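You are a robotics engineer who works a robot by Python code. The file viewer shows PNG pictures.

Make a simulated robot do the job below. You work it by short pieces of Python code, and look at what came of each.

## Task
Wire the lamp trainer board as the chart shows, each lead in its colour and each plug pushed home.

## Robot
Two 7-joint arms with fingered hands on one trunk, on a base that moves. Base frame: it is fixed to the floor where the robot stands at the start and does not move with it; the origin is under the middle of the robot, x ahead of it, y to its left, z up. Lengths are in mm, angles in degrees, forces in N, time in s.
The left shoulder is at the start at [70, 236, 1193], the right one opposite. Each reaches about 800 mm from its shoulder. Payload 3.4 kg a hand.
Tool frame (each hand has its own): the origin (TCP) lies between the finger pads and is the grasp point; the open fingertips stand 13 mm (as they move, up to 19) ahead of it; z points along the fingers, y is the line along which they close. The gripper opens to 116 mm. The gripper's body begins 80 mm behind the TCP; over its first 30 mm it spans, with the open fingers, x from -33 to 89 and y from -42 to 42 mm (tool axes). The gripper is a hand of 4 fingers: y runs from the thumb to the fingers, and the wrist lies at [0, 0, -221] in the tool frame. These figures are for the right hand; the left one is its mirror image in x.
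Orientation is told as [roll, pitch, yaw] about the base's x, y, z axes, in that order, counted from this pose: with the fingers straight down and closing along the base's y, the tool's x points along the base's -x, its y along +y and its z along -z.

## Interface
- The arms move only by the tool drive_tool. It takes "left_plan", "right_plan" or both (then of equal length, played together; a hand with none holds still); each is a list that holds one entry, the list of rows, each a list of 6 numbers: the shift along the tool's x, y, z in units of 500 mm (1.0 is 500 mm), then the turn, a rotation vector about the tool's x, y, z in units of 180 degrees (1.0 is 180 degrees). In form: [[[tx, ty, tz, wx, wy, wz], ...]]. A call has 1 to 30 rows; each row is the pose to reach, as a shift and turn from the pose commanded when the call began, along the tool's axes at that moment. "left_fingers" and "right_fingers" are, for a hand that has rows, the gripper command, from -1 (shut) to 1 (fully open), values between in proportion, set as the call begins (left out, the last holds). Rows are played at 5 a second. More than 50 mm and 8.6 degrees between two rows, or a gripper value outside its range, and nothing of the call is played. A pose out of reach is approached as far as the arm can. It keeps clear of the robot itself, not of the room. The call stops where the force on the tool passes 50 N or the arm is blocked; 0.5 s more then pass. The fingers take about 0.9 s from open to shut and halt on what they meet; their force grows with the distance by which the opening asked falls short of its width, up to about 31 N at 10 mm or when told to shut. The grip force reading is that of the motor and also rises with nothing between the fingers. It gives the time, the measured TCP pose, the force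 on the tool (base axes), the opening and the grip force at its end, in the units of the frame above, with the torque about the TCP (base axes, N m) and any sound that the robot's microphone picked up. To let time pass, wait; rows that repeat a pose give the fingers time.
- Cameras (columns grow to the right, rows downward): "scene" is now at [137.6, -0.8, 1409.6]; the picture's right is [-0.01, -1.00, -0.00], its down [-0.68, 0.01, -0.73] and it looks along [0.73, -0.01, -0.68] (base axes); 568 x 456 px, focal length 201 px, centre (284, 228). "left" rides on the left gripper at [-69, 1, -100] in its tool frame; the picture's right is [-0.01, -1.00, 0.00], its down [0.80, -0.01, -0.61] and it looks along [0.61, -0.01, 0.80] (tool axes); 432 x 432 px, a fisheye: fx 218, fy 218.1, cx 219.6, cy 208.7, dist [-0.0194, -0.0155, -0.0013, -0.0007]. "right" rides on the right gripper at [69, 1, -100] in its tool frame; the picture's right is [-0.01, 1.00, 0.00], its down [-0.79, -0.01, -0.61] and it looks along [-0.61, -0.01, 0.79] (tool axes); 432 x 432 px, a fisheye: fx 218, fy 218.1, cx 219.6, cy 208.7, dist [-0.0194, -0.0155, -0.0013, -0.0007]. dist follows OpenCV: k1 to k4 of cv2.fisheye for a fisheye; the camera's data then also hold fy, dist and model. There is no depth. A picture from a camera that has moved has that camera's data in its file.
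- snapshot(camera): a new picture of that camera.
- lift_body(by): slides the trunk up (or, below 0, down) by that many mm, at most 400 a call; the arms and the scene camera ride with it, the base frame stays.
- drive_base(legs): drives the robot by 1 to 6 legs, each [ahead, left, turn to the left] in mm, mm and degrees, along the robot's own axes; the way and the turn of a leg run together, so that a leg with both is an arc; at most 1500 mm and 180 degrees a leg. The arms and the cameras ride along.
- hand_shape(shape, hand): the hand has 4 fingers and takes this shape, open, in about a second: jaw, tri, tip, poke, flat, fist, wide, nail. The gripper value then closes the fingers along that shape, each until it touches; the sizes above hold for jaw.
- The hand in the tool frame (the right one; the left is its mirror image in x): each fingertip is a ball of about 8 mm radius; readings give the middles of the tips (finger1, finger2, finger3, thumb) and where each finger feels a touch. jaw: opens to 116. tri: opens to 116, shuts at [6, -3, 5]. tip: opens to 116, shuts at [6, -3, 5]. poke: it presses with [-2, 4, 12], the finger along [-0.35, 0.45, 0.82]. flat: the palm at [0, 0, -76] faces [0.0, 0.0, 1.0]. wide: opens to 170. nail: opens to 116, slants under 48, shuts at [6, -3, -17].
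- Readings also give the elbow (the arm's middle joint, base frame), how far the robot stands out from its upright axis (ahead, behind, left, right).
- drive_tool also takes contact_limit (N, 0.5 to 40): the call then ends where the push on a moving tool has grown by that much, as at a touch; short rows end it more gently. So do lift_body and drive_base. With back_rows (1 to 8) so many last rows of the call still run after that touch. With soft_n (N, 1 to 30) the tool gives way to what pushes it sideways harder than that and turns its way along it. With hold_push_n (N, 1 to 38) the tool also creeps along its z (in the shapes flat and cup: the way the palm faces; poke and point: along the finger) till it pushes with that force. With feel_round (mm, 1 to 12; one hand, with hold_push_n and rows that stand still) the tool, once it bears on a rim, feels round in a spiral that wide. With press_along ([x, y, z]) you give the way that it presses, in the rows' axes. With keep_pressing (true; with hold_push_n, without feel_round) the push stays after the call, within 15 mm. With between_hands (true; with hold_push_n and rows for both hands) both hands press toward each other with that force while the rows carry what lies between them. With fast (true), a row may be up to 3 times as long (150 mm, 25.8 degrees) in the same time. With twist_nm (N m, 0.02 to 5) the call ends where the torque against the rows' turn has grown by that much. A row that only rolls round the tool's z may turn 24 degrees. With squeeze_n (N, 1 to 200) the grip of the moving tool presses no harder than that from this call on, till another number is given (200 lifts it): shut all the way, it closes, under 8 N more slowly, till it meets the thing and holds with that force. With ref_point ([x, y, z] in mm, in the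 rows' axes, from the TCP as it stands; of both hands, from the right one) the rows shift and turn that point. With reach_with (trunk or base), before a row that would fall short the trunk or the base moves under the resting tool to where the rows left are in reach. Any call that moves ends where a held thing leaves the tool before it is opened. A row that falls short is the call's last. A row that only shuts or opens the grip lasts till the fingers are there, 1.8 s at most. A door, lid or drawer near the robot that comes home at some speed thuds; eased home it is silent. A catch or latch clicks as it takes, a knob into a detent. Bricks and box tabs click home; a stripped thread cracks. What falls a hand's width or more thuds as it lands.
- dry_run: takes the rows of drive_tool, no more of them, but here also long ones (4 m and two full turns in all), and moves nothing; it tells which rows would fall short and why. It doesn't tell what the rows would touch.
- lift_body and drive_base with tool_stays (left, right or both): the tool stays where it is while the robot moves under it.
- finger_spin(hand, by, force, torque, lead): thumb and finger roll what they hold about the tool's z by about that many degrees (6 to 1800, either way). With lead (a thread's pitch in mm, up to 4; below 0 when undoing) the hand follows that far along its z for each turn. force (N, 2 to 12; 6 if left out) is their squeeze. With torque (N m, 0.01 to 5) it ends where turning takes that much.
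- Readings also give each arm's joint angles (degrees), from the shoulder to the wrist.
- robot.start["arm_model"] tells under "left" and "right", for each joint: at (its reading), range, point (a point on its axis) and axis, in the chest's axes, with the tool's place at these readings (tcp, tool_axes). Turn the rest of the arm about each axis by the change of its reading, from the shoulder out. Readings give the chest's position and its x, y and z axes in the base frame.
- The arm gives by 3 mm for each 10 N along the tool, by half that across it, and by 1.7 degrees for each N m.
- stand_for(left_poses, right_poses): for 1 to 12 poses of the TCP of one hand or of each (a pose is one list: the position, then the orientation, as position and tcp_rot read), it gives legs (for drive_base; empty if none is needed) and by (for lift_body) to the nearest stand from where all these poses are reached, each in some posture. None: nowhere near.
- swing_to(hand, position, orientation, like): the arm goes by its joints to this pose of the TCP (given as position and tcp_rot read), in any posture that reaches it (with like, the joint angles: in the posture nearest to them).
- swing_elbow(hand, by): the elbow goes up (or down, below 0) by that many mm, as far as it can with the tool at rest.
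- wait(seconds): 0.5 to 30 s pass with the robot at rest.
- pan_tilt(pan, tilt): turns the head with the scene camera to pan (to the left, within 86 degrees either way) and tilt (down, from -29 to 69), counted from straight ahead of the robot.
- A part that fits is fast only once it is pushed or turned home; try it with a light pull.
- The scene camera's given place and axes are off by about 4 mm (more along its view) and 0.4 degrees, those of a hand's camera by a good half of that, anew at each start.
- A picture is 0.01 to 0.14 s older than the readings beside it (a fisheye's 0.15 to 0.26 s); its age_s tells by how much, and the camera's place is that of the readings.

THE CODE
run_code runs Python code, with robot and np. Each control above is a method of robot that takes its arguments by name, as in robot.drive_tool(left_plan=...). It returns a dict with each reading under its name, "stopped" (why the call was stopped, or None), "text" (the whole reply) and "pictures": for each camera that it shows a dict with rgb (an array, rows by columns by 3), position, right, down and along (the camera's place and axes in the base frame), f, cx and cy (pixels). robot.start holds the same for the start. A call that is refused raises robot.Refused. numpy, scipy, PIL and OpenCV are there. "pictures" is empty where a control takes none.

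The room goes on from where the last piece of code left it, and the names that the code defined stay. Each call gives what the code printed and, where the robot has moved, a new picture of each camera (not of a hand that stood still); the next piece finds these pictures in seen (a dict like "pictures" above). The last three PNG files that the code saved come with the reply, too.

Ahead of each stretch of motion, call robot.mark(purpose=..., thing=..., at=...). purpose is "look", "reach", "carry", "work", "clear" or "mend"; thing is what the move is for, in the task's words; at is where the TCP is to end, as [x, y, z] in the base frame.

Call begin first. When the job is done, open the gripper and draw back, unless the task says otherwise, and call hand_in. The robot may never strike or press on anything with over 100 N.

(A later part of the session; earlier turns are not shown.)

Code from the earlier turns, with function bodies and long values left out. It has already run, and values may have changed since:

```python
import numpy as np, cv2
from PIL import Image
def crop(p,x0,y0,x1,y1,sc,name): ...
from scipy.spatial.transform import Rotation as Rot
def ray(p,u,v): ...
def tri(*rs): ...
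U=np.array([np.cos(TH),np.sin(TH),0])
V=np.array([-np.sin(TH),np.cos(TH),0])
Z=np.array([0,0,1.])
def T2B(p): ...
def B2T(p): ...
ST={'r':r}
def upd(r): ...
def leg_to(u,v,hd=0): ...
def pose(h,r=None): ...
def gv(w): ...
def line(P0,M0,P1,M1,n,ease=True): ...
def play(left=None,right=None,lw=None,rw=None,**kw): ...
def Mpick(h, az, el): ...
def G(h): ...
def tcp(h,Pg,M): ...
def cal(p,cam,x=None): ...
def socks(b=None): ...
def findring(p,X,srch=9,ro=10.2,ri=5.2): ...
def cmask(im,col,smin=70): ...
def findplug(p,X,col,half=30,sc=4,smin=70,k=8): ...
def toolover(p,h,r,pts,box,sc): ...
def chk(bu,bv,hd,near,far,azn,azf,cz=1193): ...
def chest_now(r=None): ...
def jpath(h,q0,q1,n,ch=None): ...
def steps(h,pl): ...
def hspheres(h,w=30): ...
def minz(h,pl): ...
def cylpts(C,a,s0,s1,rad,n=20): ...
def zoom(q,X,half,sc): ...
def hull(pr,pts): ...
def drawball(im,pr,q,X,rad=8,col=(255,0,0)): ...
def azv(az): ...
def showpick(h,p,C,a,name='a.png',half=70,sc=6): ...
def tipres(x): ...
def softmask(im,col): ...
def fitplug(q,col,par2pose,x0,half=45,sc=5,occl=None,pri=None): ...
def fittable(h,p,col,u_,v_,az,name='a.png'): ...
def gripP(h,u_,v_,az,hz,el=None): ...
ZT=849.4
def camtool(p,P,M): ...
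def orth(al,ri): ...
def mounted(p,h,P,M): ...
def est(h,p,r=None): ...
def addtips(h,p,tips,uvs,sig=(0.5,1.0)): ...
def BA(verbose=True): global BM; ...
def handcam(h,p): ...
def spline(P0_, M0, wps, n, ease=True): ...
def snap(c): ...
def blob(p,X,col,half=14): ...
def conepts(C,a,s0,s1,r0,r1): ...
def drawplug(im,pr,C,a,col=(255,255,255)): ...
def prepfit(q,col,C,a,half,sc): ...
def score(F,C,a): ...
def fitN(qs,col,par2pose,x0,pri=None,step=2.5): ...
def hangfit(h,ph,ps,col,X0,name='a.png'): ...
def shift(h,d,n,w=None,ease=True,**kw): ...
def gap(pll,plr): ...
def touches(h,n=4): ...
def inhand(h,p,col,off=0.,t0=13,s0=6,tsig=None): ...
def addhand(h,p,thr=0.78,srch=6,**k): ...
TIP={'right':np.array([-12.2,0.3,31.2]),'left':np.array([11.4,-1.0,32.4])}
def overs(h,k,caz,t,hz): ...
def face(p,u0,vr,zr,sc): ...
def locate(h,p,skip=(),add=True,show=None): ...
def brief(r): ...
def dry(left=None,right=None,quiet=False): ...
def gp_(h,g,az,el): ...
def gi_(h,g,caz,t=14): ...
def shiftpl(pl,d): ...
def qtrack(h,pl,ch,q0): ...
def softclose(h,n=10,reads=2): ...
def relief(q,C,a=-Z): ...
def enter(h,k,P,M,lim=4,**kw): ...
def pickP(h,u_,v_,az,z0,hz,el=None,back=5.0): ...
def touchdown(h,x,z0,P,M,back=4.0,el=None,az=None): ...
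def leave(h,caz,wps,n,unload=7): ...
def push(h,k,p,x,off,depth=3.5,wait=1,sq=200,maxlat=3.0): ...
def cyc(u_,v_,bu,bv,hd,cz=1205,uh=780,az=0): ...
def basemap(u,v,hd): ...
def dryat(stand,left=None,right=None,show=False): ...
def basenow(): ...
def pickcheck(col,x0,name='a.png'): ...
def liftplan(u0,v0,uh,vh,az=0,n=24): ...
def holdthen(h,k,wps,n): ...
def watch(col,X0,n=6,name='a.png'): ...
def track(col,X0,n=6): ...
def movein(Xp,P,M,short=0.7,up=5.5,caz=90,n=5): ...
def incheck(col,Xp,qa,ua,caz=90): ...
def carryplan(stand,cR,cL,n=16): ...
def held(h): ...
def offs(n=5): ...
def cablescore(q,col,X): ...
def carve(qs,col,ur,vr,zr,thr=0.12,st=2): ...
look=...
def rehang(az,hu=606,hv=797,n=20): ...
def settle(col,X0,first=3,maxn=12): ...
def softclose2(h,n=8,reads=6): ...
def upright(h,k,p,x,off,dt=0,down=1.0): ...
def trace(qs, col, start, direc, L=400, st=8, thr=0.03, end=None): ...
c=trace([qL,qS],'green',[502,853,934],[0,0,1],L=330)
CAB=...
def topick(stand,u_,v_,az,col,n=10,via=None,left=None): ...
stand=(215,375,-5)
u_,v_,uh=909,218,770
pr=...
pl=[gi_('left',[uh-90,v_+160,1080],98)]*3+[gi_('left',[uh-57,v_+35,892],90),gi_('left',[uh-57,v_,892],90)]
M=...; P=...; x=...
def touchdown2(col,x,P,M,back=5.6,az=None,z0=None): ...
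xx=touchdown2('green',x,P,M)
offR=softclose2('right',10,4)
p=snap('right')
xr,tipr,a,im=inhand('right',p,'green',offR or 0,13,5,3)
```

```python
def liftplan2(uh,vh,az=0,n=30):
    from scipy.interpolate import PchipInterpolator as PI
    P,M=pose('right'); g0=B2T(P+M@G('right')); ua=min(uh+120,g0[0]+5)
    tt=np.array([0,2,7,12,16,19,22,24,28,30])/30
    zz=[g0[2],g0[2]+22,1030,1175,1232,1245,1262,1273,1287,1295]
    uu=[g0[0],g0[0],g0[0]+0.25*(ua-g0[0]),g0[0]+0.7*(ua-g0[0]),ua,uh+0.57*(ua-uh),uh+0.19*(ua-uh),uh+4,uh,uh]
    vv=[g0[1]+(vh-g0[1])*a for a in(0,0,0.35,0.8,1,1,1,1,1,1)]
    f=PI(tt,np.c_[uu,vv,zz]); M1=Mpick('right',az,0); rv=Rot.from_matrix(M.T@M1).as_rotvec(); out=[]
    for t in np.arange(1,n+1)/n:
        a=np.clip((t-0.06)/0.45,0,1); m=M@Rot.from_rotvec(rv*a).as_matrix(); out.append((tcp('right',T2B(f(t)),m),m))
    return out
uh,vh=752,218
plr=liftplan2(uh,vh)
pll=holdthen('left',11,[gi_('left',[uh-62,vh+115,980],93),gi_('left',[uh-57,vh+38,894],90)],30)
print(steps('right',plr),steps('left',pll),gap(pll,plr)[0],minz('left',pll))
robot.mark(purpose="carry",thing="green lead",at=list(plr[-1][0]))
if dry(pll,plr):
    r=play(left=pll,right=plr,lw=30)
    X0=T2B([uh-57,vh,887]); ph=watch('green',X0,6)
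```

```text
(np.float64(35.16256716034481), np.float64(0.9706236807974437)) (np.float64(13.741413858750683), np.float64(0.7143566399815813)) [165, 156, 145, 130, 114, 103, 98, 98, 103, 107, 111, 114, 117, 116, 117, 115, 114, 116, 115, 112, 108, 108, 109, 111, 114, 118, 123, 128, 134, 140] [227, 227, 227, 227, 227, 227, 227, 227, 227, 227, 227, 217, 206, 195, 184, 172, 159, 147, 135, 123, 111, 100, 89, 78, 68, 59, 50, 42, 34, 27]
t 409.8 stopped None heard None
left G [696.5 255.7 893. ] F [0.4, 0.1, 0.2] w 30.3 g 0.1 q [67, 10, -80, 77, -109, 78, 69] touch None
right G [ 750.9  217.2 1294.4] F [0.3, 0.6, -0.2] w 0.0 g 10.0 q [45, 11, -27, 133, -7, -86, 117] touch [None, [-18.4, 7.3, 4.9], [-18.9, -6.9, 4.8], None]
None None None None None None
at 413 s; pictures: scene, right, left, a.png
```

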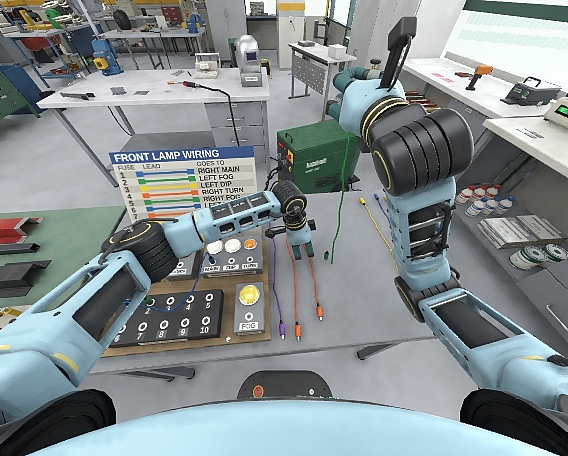

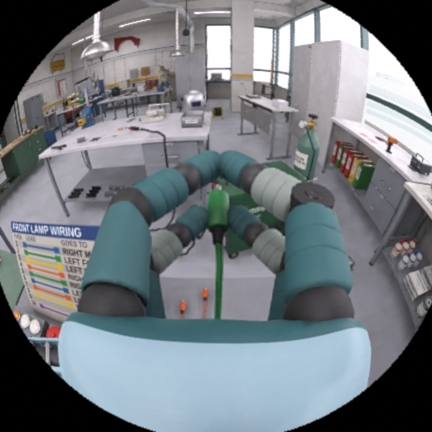

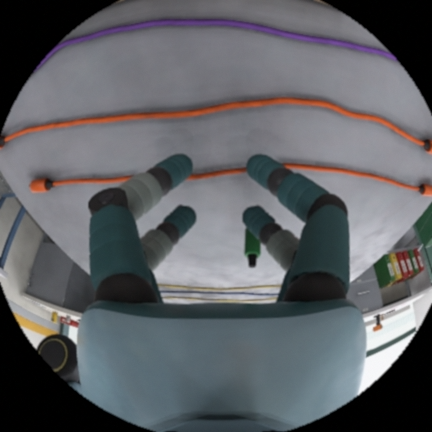

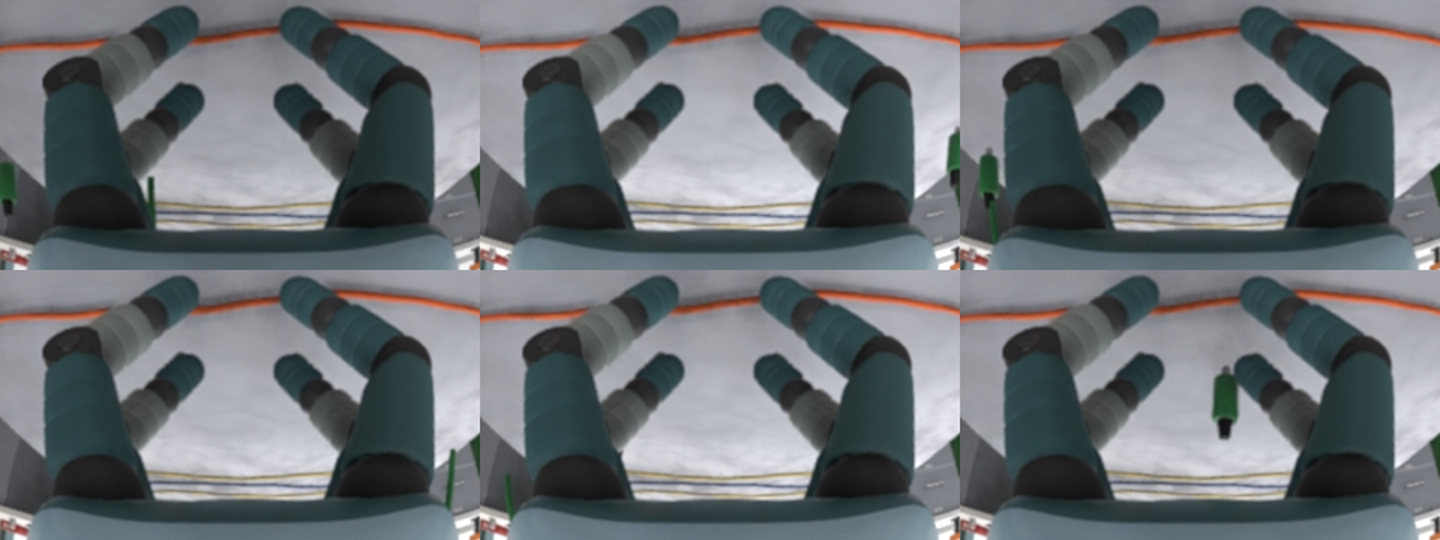

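```python
def gripstate(h,col,t0=13,s0=5):
    p=snap(h); x,tip,a,im=inhand(h,p,col,0,t0,s0,3); t=ST['r'].get(h+'_touch'); print(h,ST['r']['clock'],x,t); return x
gripstate('right','green')
for i in range(2):
    upd(robot.wait(seconds=20)); xr=gripstate('right','green')
ph=track('green',X0,6)
```

```text
right 409.8 [-0.1  6.8 17.8 -0.7] [None, [-18.4, 7.3, 4.9], [-18.9, -6.9, 4.8], None]
right 438.0 [-0.1  6.8 17.6 -0.8] [None, [-18.5, 7.2, 4.8], [-18.8, -7.5, 5.0], None]
right 459.6 [-0.1  6.8 17.8 -0.7] [None, [-19.0, 7.2, 4.4], [-18.8, -7.4, 5.2], None]
[[218.2, 239.8], [218.3, 239.7], [218.2, 239.8], [218.2, 239.8], [218.3, 239.7], [218.3, 239.7]]
at 460 s; pictures: scene
```

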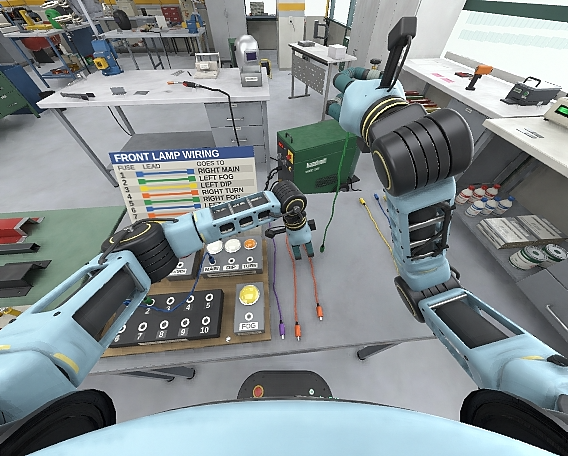

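```python
def leftin(col,X0,short=-0.2,up=6.3):
    ph=settle(col,X0,first=0.5); ps=snap('scene')
    qa,P,M=handcam('left',ph); qs=cal(ps,'scene')
    Xb,e=tri(ray(qa,*blob(qa,X0,col,30)),ray(qs,*blob(qs,X0,col,10)))
    X,P,M=hangfit('left',ph,ps,col,Xb,'b.png'); ua=relief(qa,X)
    return Xb,X,P,M,qa,ua
Xb,X,P,M,qa,ua=leftin('green',X0)
XP=Xb*[1,1,0]+Z*(0.6*Xb[2]+0.4*X[2])
if np.linalg.norm(Xb-X)<3.5:
    r=movein(XP,P,M,short=-0.2,up=6.3); upd(robot.wait(seconds=0.5)); incheck('green',XP,qa,ua)
```

```text
[218.3, 239.5] [218.3, 239.6] [218.3, 239.6] 
blob [695.  215.2 884.7] [0.5, 0.5] fit [695.4 213.3 885.8] grip now [696.1 255.6 893. ]
t 462.5 stopped None heard None
left G [695.2 216.3 892.4] F [0.0, 0.5, -1.4] w 30.3 g 0.1 q [68, 1, -80, 68, -109, 77, 69] touch None
right G [ 750.7  217.1 1294.2] F [0.2, 0.1, -0.5] w 0.0 g 10.2 q [45, 11, -27, 133, -7, -86, 117] touch [None, [-18.8, 6.3, 5.3], [-19.0, -7.3, 5.4], None]
sleeve px [217.7 231. ] tri [694.9 215.5 885.9] toward cam 0.0 side 1.0 s 6.8 grip [695.9 215.5 892.7]
 at known height: toward cam -1.3 s 7.6
 size fit: toward cam -10.3 s 13.4
at 463 s; pictures: scene, left, b.png, a.png
```

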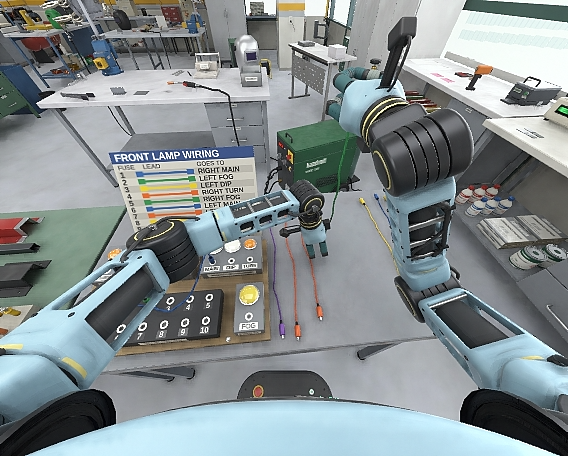

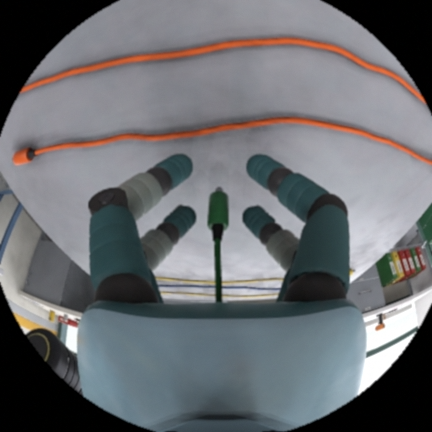

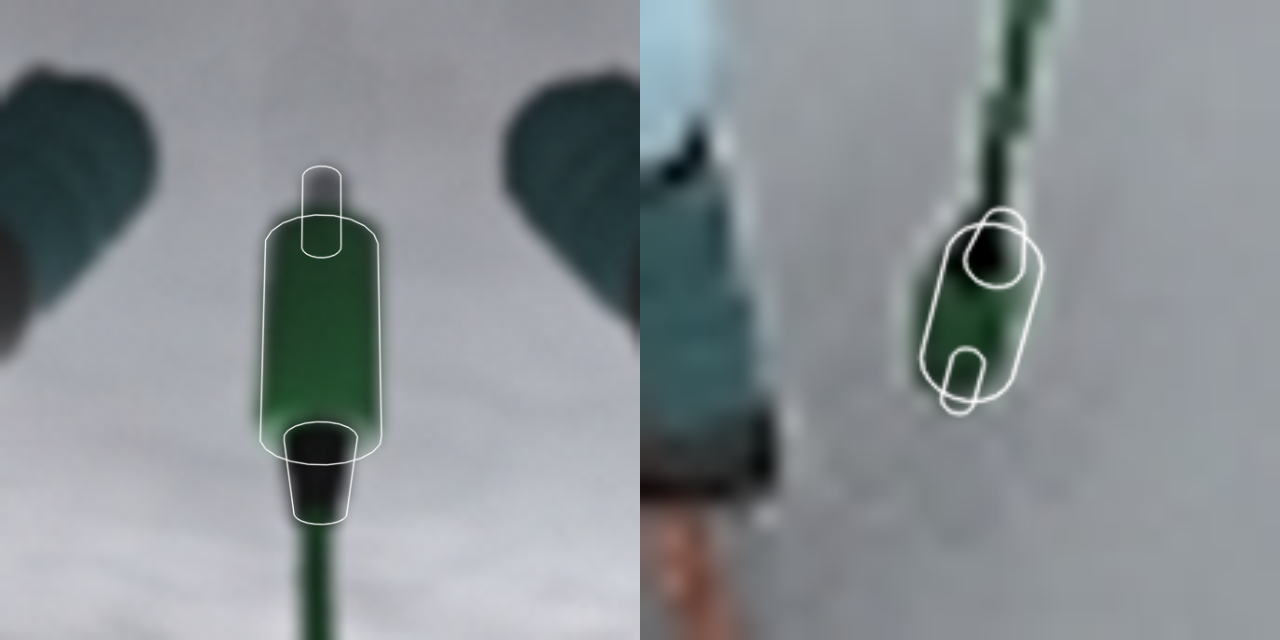

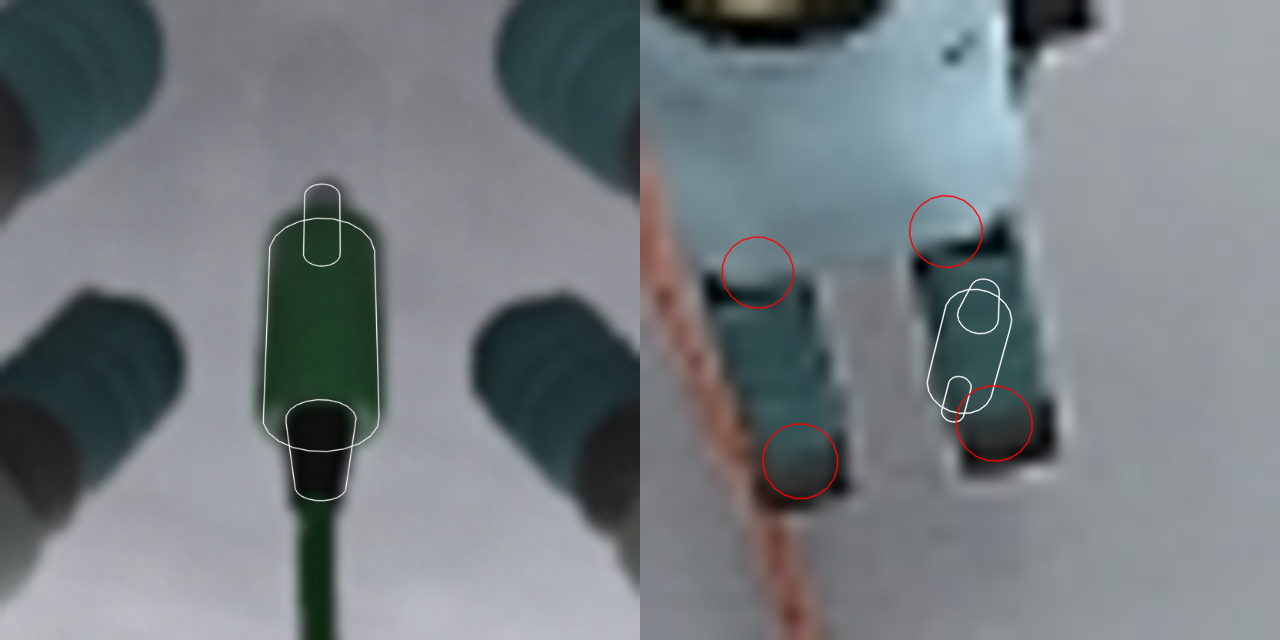

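```python
offL=softclose2('left',8,5)
p=snap('left'); xl,tipl,a,im=inhand('left',p,'green',offL or 0,14,5,3); print(xl,tipl); Image.fromarray(im).save('a.png')
```

```text
grip 8.0 per read [1.5, 0.5, 0.2, 0.9, 1.6, 1.7] off 1.07 tips x 18.7
[-0.2  4.9 11.4 -2.4] [12.5 -1.3 30.6]
at 467 s; pictures: scene, left, a.png
```

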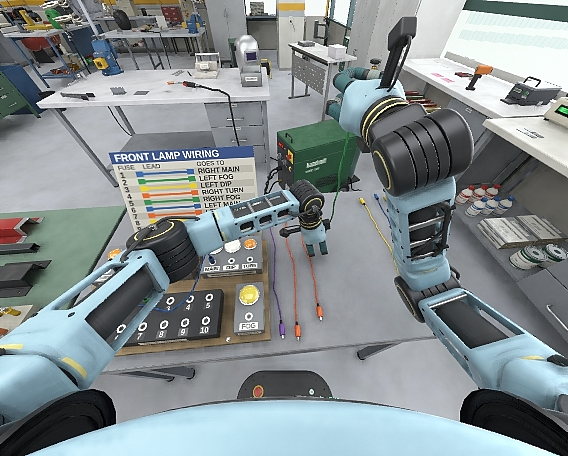

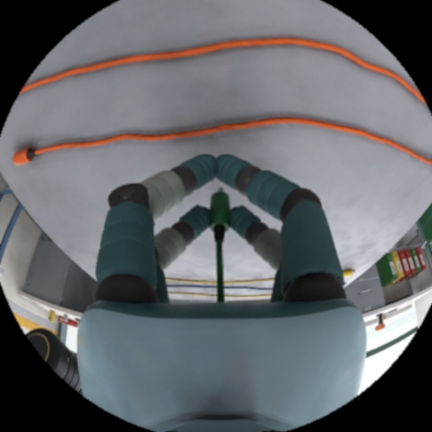

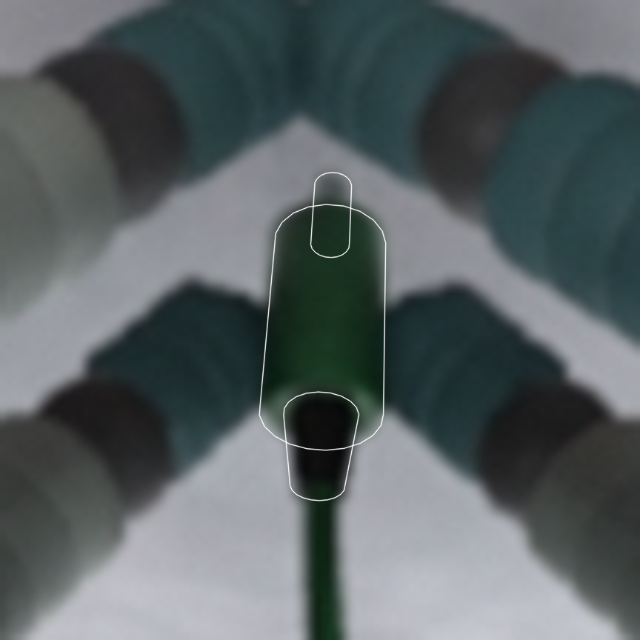

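```python
upd(robot.wait(seconds=5)); o=offs(8)
p=snap('left'); xl,tipl,a,im=inhand('left',p,'green',o['left'],14,5,3); print(xl,tipl); Image.fromarray(im).save('a.png')
```

```text
left mean [18.31, 6.93, 4.04] off 1.4
right mean [19.02, 7.08, 4.99] off -0.0
[-0.2  4.5 11.2 -2.3] [12.4 -1.2 30.2]
at 476 s; pictures: scene, a.png
```

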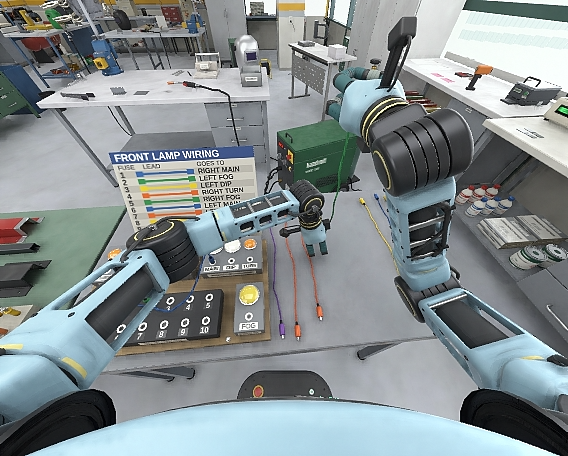

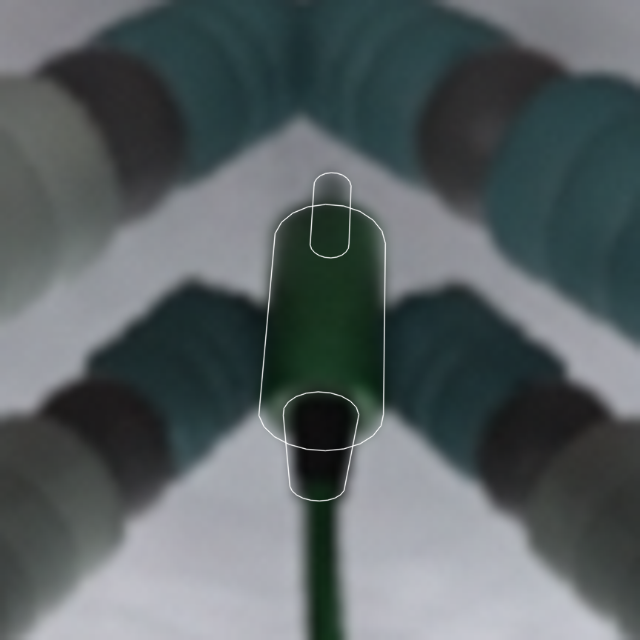

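```python
def regrip(d,up=0.5,caz=90):
    r=shift('left',azv(caz)*d+Z*up,2,w=19,ease=False); upd(robot.wait(seconds=1.5))
    ph=snap('left'); q,P,M=handcam('left',ph); print('sleeve px',relief(q,P+M@G('left')-Z*5.5))
    return softclose2('left',8,7)
offL=regrip(1.3)
p=snap('left'); xl,tipl,a,im=inhand('left',p,'green',offL or 0,14,5,3); print(xl,tipl); Image.fromarray(im).save('a.png')
```

```text
t 477.9 stopped None heard None
left G [696.7 217.  893.5] F [0.5, 0.4, 0.5] w 19.7 g 0.0 q [68, 2, -80, 68, -109, 77, 69] touch None
right G [ 750.7  217.4 1294.2] F [0.5, 0.5, -0.5] w 0.0 g 10.1 q [45, 11, -27, 133, -7, -86, 117] touch [None, [-18.8, 6.5, 4.6], [-19.2, -7.7, 5.3], None]
sleeve px [219.2 233. ]
grip 7.6 per read [0.6, -0.2, -0.4, 0.8, 0.2, 0.4, -0.5, -0.7] off 0.03 tips x 19.25
[ 0.1  4.6 11.2 -0.6] [13.7 -0.2 30.6]
at 485 s; pictures: scene, a.png
```

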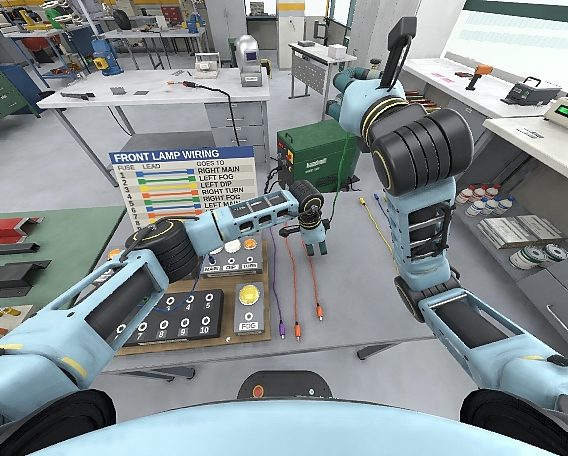

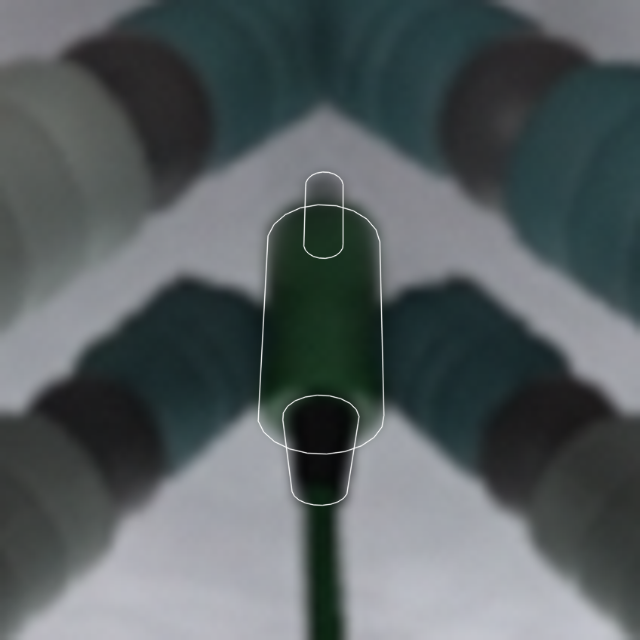

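```python
TIP['left']=tipl; TIP['right']=np.array([-10.8,-0.3,32.2])
for stand in[(200,800,-15),(210,830,-20),(200,830,-12)]:
    f,finv=basemap(*stand)
    cR=gi_('right',[485,395,1050],-55,13); cL=gi_('left',[565,590,1075],65,14)
    pll,plr=carryplan(stand,cR,cL,18)
    print(stand,[B2T(f(*c_)[0]+f(*c_)[1]@G(h)) for h,c_ in(('right',cR),('left',cL))],steps('right',plr),steps('left',pll),gap(pll,plr))
    seqR=[f(*a) for a in(cR,overs('right','RF',-62,13,60),overs('right','RF',-62,13,-10),overs('right','RF',-70,13,-10))]
    seqL=[f(*a) for a in(cL,overs('left','5',60,13,60),overs('left','5',60,13,-10),overs('left','5',60,13,-10))]
    print(dry(pll+seqL,plr+seqR))
```

```text
(200, 800, -15) [array([ 565.9,   27.5, 1050. ]), array([ 611.1,  233.3, 1075. ])] (np.float64(29.344955994625188), np.float64(7.000218436992341)) (np.float64(15.093279834357267), np.float64(0.9760088067461522)) ([117, 107, 97, 91, 89, 91, 98, 108, 120, 131, 140, 143, 148, 151, 157, 162, 166, 169], [386, 366, 344, 321, 298, 276, 255, 236, 220, 207, 198, 193, 192, 193, 196, 201, 207, 212])
right hand would fall short: row 22 (row 22: joint 3, 7 at its end (1 is at the shoulder); short by 3.0 mm and 4.0 degrees; another posture of the arm reaches the last pose; with reach_with the robot looks for a place from which the rows are in reach)
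False
(210, 830, -20) [array([ 593.1,   27.8, 1050. ]), array([ 620.2,  236.8, 1075. ])] (np.float64(28.75591301905931), np.float64(6.911341807651758)) (np.float64(15.057651740608549), np.float64(0.6571193957568443)) ([117, 106, 97, 90, 88, 91, 98, 108, 120, 131, 141, 143, 148, 152, 157, 162, 166, 169], [386, 365, 344, 321, 298, 276, 255, 237, 221, 208, 200, 194, 193, 194, 197, 202, 207, 212])
True
(200, 830, -12) [array([ 550.7,  -20.2, 1050. ]), array([ 606.7,  183. , 1075. ])] (np.float64(31.435879825746518), np.float64(7.0578658011840565)) (np.float64(15.161617205464038), np.float64(1.1673530664202814)) ([117, 106, 96, 89, 85, 86, 92, 101, 112, 122, 132, 135, 141, 146, 152, 159, 164, 169], [386, 366, 344, 321, 297, 274, 252, 232, 214, 200, 191, 185, 184, 187, 191, 198, 205, 212])
True
at 485 s; pictures: scene
```

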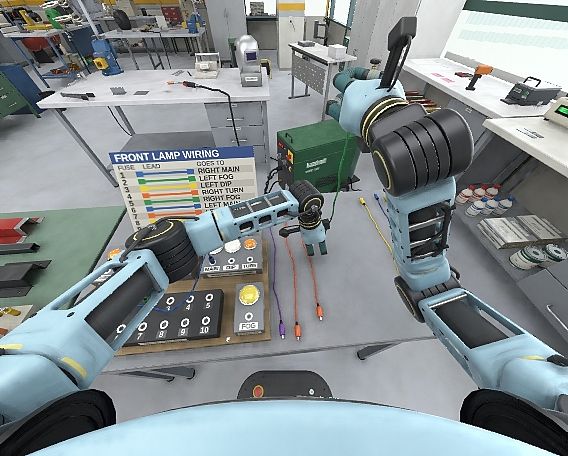

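```python
stand=(175,825,-15); f,finv=basemap(*stand)
cR=gi_('right',[485,395,1050],-55,13); cL=gi_('left',[560,590,1075],65,14)
pll,plr=carryplan(stand,cR,cL,18)
print(steps('right',plr),steps('left',pll),gap(pll,plr))
seqR=[f(*a) for a in(cR,overs('right','RF',-62,13,60),overs('right','RF',-62,13,-10),overs('right','RF',-68,13,-10))]
seqL=[f(*a) for a in(cL,overs('left','5',60,13,60),overs('left','5',60,13,-10),overs('left','5',60,13,-10))]
if dry(pll+seqL,plr+seqR):
    robot.mark(purpose="carry",thing="green lead to fuse 5 and RIGHT FOG",at=list(overs('right','RF',-62,13,20)[0]))
    r=play(left=pll,right=plr)
    if held('left') and held('right'):
        r=upd(robot.drive_base(legs=[leg_to(*stand)])); brief(r); print(basenow())
    S=snap('scene'); crop(S,190,150,450,350,5,'a.png')
```

```text
(np.float64(29.756952874795523), np.float64(7.000218436992341)) (np.float64(14.948035847920616), np.float64(0.9760088067461522)) ([117, 106, 97, 90, 87, 88, 95, 105, 116, 127, 136, 139, 144, 148, 154, 159, 164, 168], [386, 365, 343, 321, 297, 275, 253, 234, 217, 204, 195, 190, 188, 190, 194, 199, 205, 210])
t 488.9 stopped None heard None
left G [ 633.6  211.8 1074.1] F [-0.2, 0.3, 0.2] w 2.4 g 7.8 q [83, 2, -69, 82, -95, 96, 68] touch [None, [18.9, 6.4, 4.6], [19.9, -6.9, 4.2], None]
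right G [ 595.3    7.3 1049.1] F [0.8, 0.3, 0.1] w 0.0 g 10.0 q [55, 66, -38, 100, 92, -115, 161] touch [None, [-19.0, 7.1, 5.1], [-18.6, -7.8, 5.6], None]
t 505.1 stopped None heard None
left G [ 553.7  596.5 1075. ] F [0.1, 0.1, -0.3] w 2.4 g 7.9 q [83, 2, -69, 82, -95, 96, 68] touch [None, [19.3, 7.5, 3.9], [18.5, -6.9, 4.5], None]
right G [ 483.6  398.8 1050. ] F [-0.4, 0.2, -0.4] w 0.0 g 9.8 q [55, 66, -38, 100, 92, -115, 161] touch [None, [-18.4, 6.7, 4.7], [-18.5, -6.4, 4.2], None]
[172.2 824.9 -14.1]
at 505 s; pictures: scene, right, left, a.png
```

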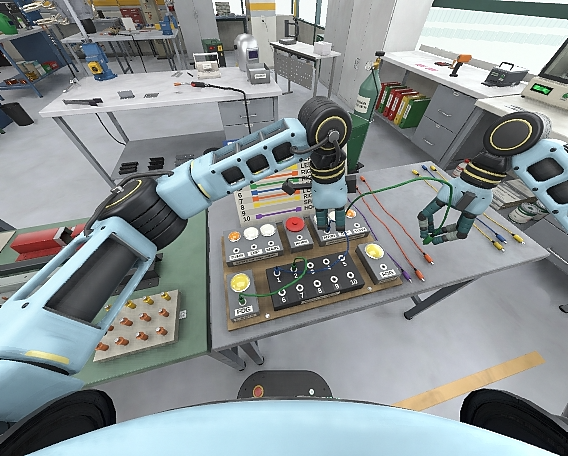

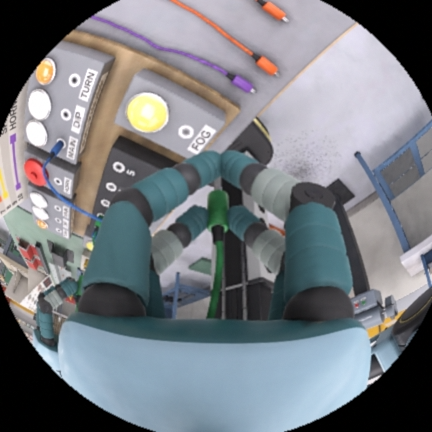

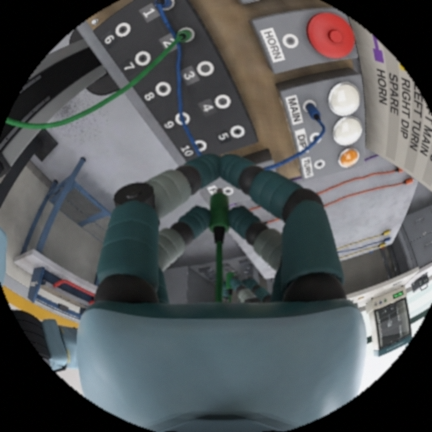

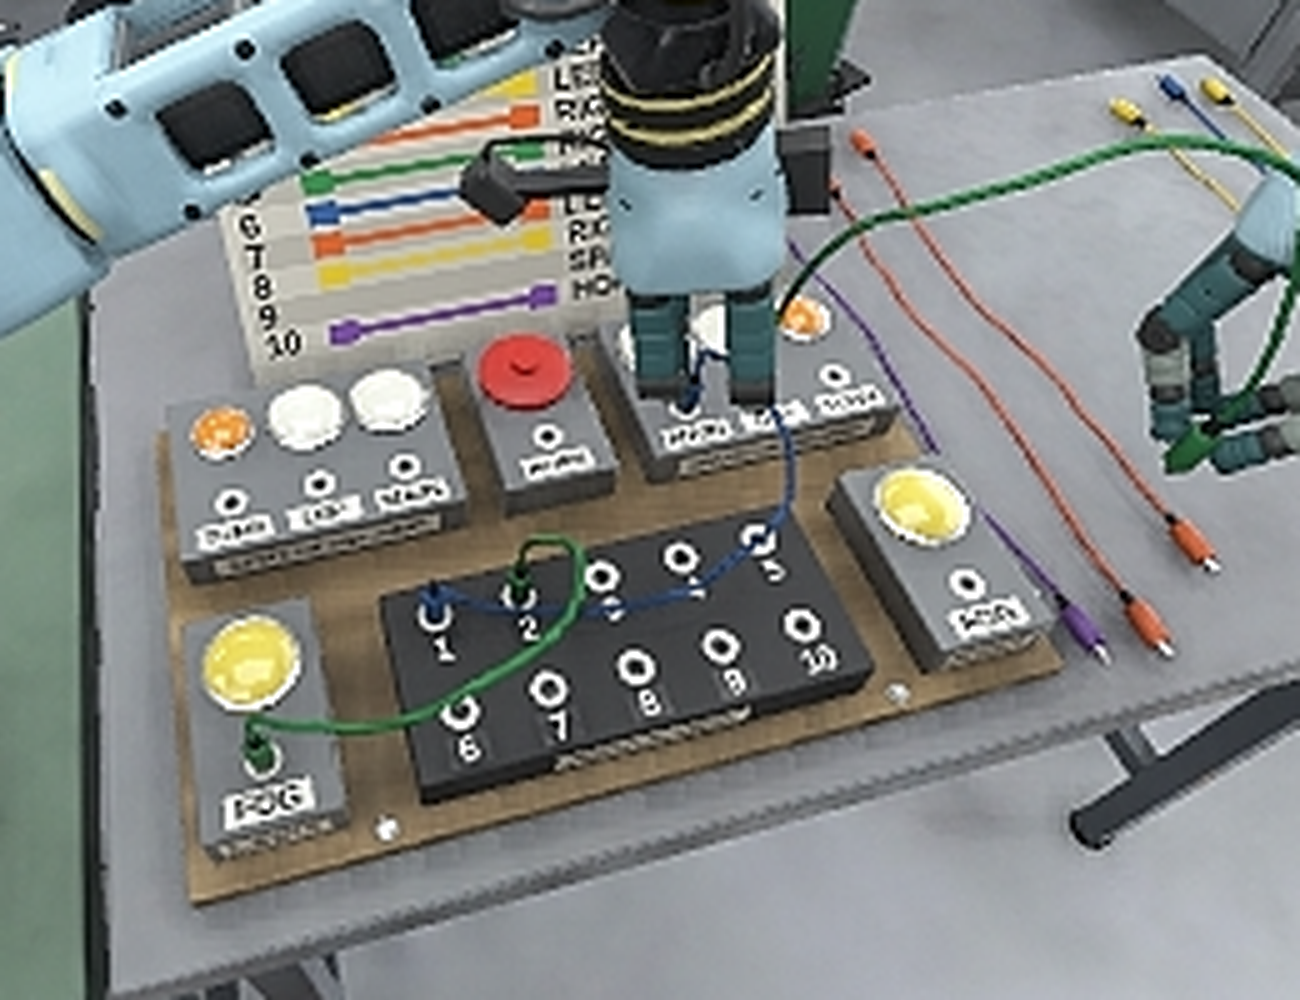

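```python
o=offs(3)
pL,xl,PL,ML,im=look('left','green',o['left'],13,5); Image.fromarray(im).save('a.png')
pR,xr,PR,MR,im=look('right','green',o['right'],16,6); Image.fromarray(im).save('b.png')
qL=cal(mounted(pL,'left',PL,ML),'left'); qR=cal(mounted(pR,'right',PR,MR),'right'); qS=cal(S,'scene')
cb=trace([qL,qS],'blue',[547,689,902],[-0.3,-0.9,0.2],L=300); print(cb[::2].round().astype(int).tolist())
```

```text
left mean [19.18, 6.9, 3.92] off -0.4
right mean [18.85, 6.88, 4.75] off 0.3
left x [ 0.   5.2 15.   0. ] tip [12.2  0.1 30.9]
rings ['6', '7', '3', '8', '4', '9', '5', 'RT', 'H'] corr [-0.8  0.9  0.5] [-0.0, 0.04, -0.03] rms px 0.11
right x [ 0.   6.  16.6 -0.6] tip [-10.5  -0.3  31.2]
rings ['4', '5', 'LD', 'RD', 'RT', 'H', 'RF'] corr [-0.3 -1.7 -0. ] [-0.05, 0.03, 0.04] rms px 0.08
[[547, 689, 902], [542, 675, 907], [534, 662, 911], [530, 648, 919], [525, 636, 928], [521, 624, 937], [520, 612, 948], [520, 600, 958], [524, 587, 967], [527, 575, 977], [534, 564, 985], [547, 557, 991], [562, 553, 997], [577, 553, 999], [593, 551, 995], [607, 549, 989], [623, 549, 985], [638, 551, 980], [650, 552, 971]]
at 507 s; pictures: scene, a.png, t.png, b.png
```

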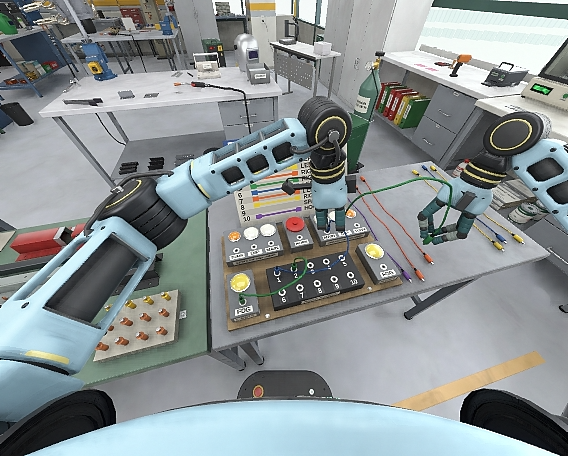

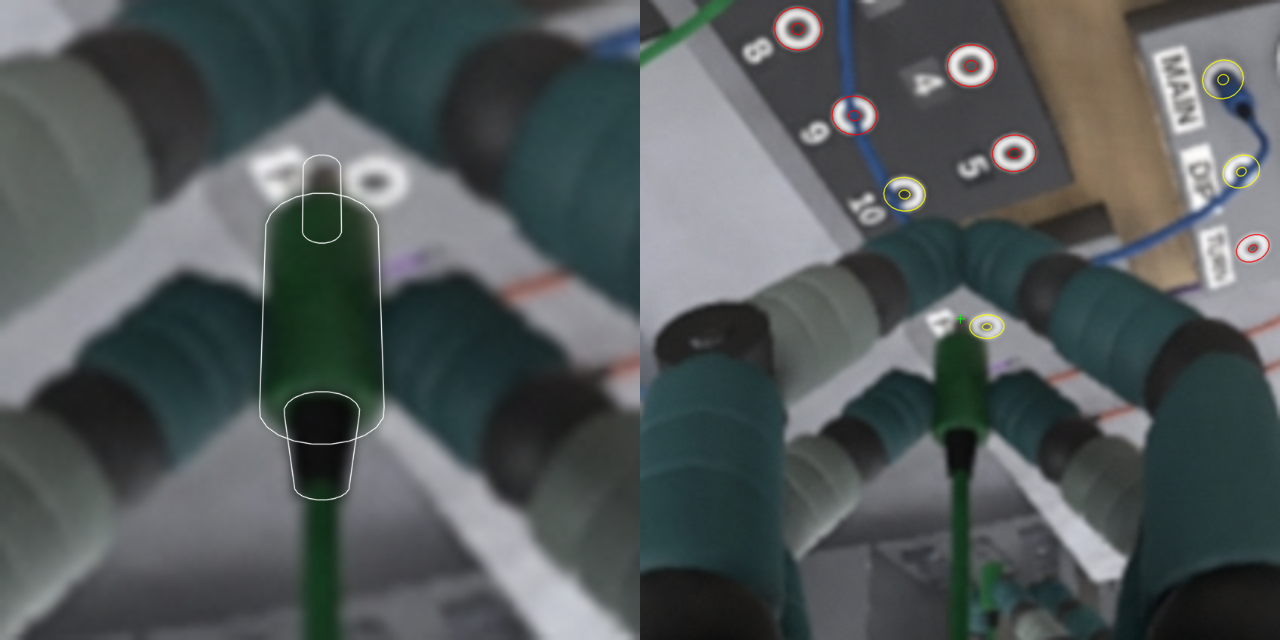

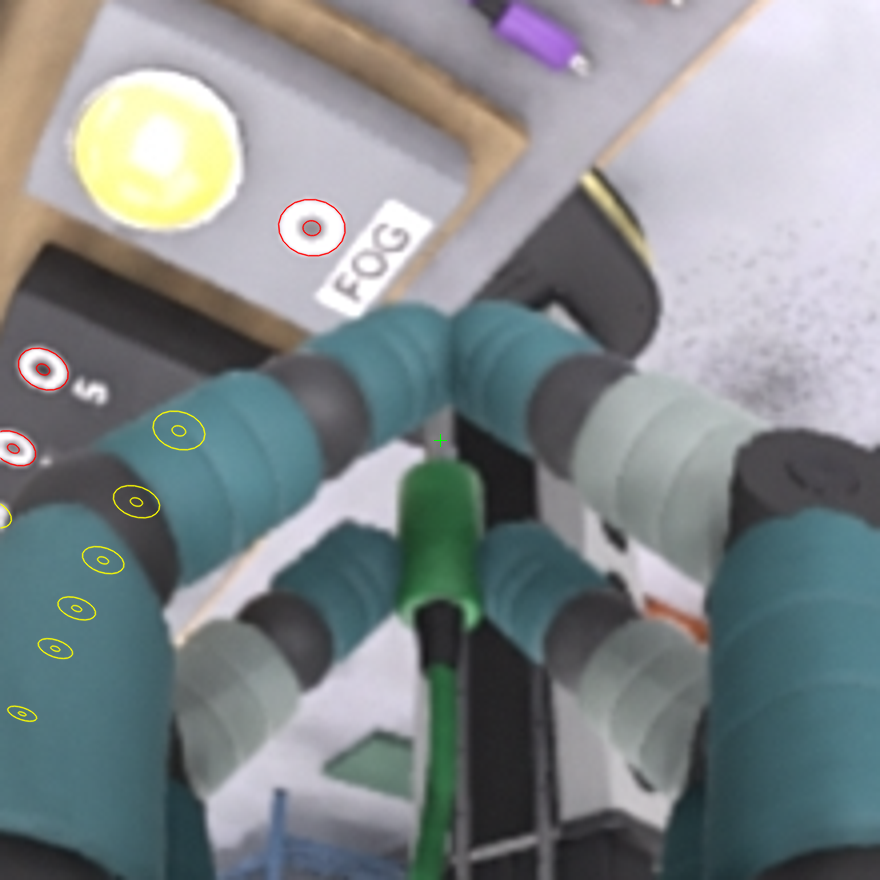

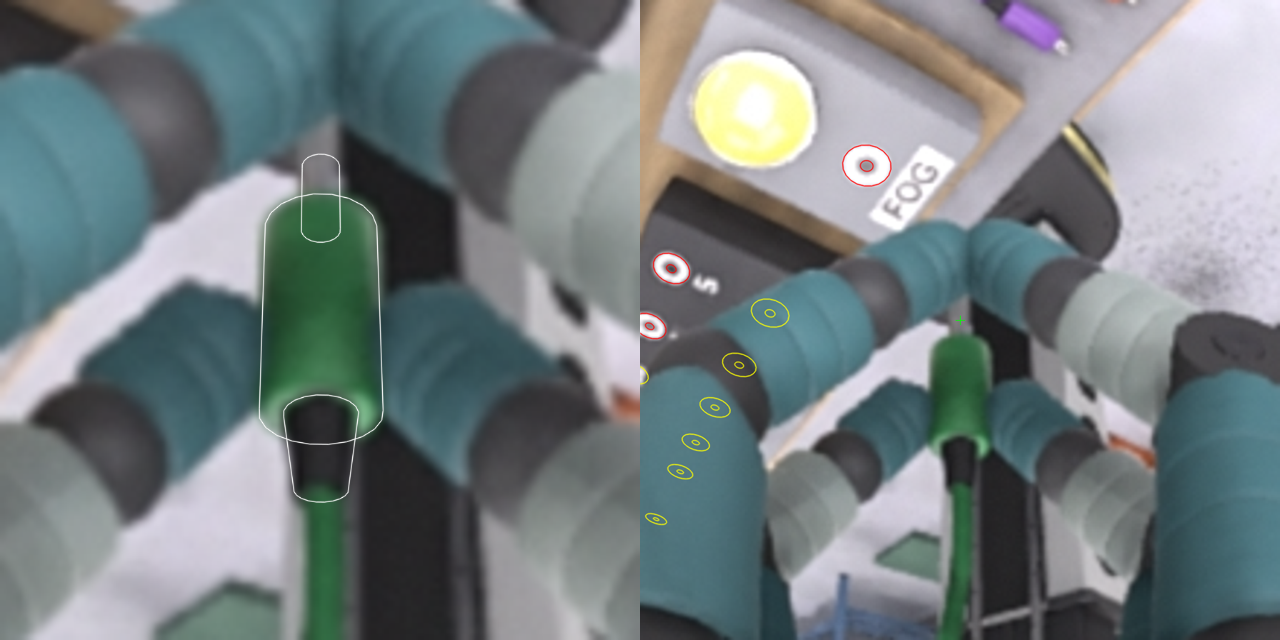

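```python
CAB['blue1']=np.vstack([[[560,748,932],[554,731,920],[551,711,909]],cb,[[662,553,955],[666,553,934]]])
n=12; c60=azv(60)
def off_(pm,d): return (pm[0]+d,pm[1])
pll=spline(*pose('left'),[off_(overs('left','5',60,13,115),-c60*13),off_(overs('left','5',60,13,65),-c60*12),overs('left','5',60,12.5,20)],n)
plr=spline(*pose('right'),[off_(overs('right','RF',-60,13,70),-V*25-U*10),overs('right','RF',-62,13,20)],n)
print(steps('right',plr),steps('left',pll),gap(pll,plr))
if dry(pll,plr):
    r=play(left=pll,right=plr)
    pL,xl,PL,ML,im=look('left','green',-0.2,14,5); Image.fromarray(im).save('a.png'); print(B2T(PL+ML@TIP['left']-socks()['5']))
    pR,xr,PR,MR,im=look('right','green',0.2,16,6); Image.fromarray(im).save('b.png'); print(B2T(PR+MR@TIP['right']-socks()['RF']))
    S=snap('scene'); crop(S,250,150,450,320,6,'t.png')
```

```text
(np.float64(10.458319295920596), np.float64(1.1164443799768178)) (np.float64(16.354202491992194), np.float64(1.2760923496763419)) ([149, 131, 115, 102, 94, 90, 88, 84, 81, 81, 81, 82], [193, 176, 161, 149, 141, 136, 130, 125, 121, 119, 118, 118])
t 510.7 stopped None heard None
left G [558.4 548.2 944.6] F [0.5, -0.2, -0.4] w 2.4 g 7.5 q [75, -8, -80, 64, -102, 84, 53] touch [None, [19.1, 7.0, 4.4], [18.3, -7.6, 4.2], None]
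right G [501.7 445.8 947.5] F [-0.5, -0.5, -0.4] w 0.0 g 10.1 q [50, 65, -52, 103, 88, -97, 171] touch [None, [-19.0, 7.9, 4.7], [-19.1, -7.4, 4.6], None]
left x [ 0.1  6.8  8.3 -1.8] tip [15.  -0.9 33. ]
rings ['7', '3', '4', '9', 'RD', 'RT'] corr [-0.5 -0.3  0.3] [0.01, 0.01, -0.13] rms px 0.14
[-2.6 -2.2 18.6]
right x [-0.3  6.  14.5 -0.8] tip [-11.7  -0.7  31.5]
rings ['RD', 'RT', 'H'] corr [-0.2 -1.5 -0.2] [-0.01, 0.01, 0.03] rms px 0.11
[-0.6  0.4 20.3]
at 511 s; pictures: scene, right, left, a.png, b.png, t.png
```

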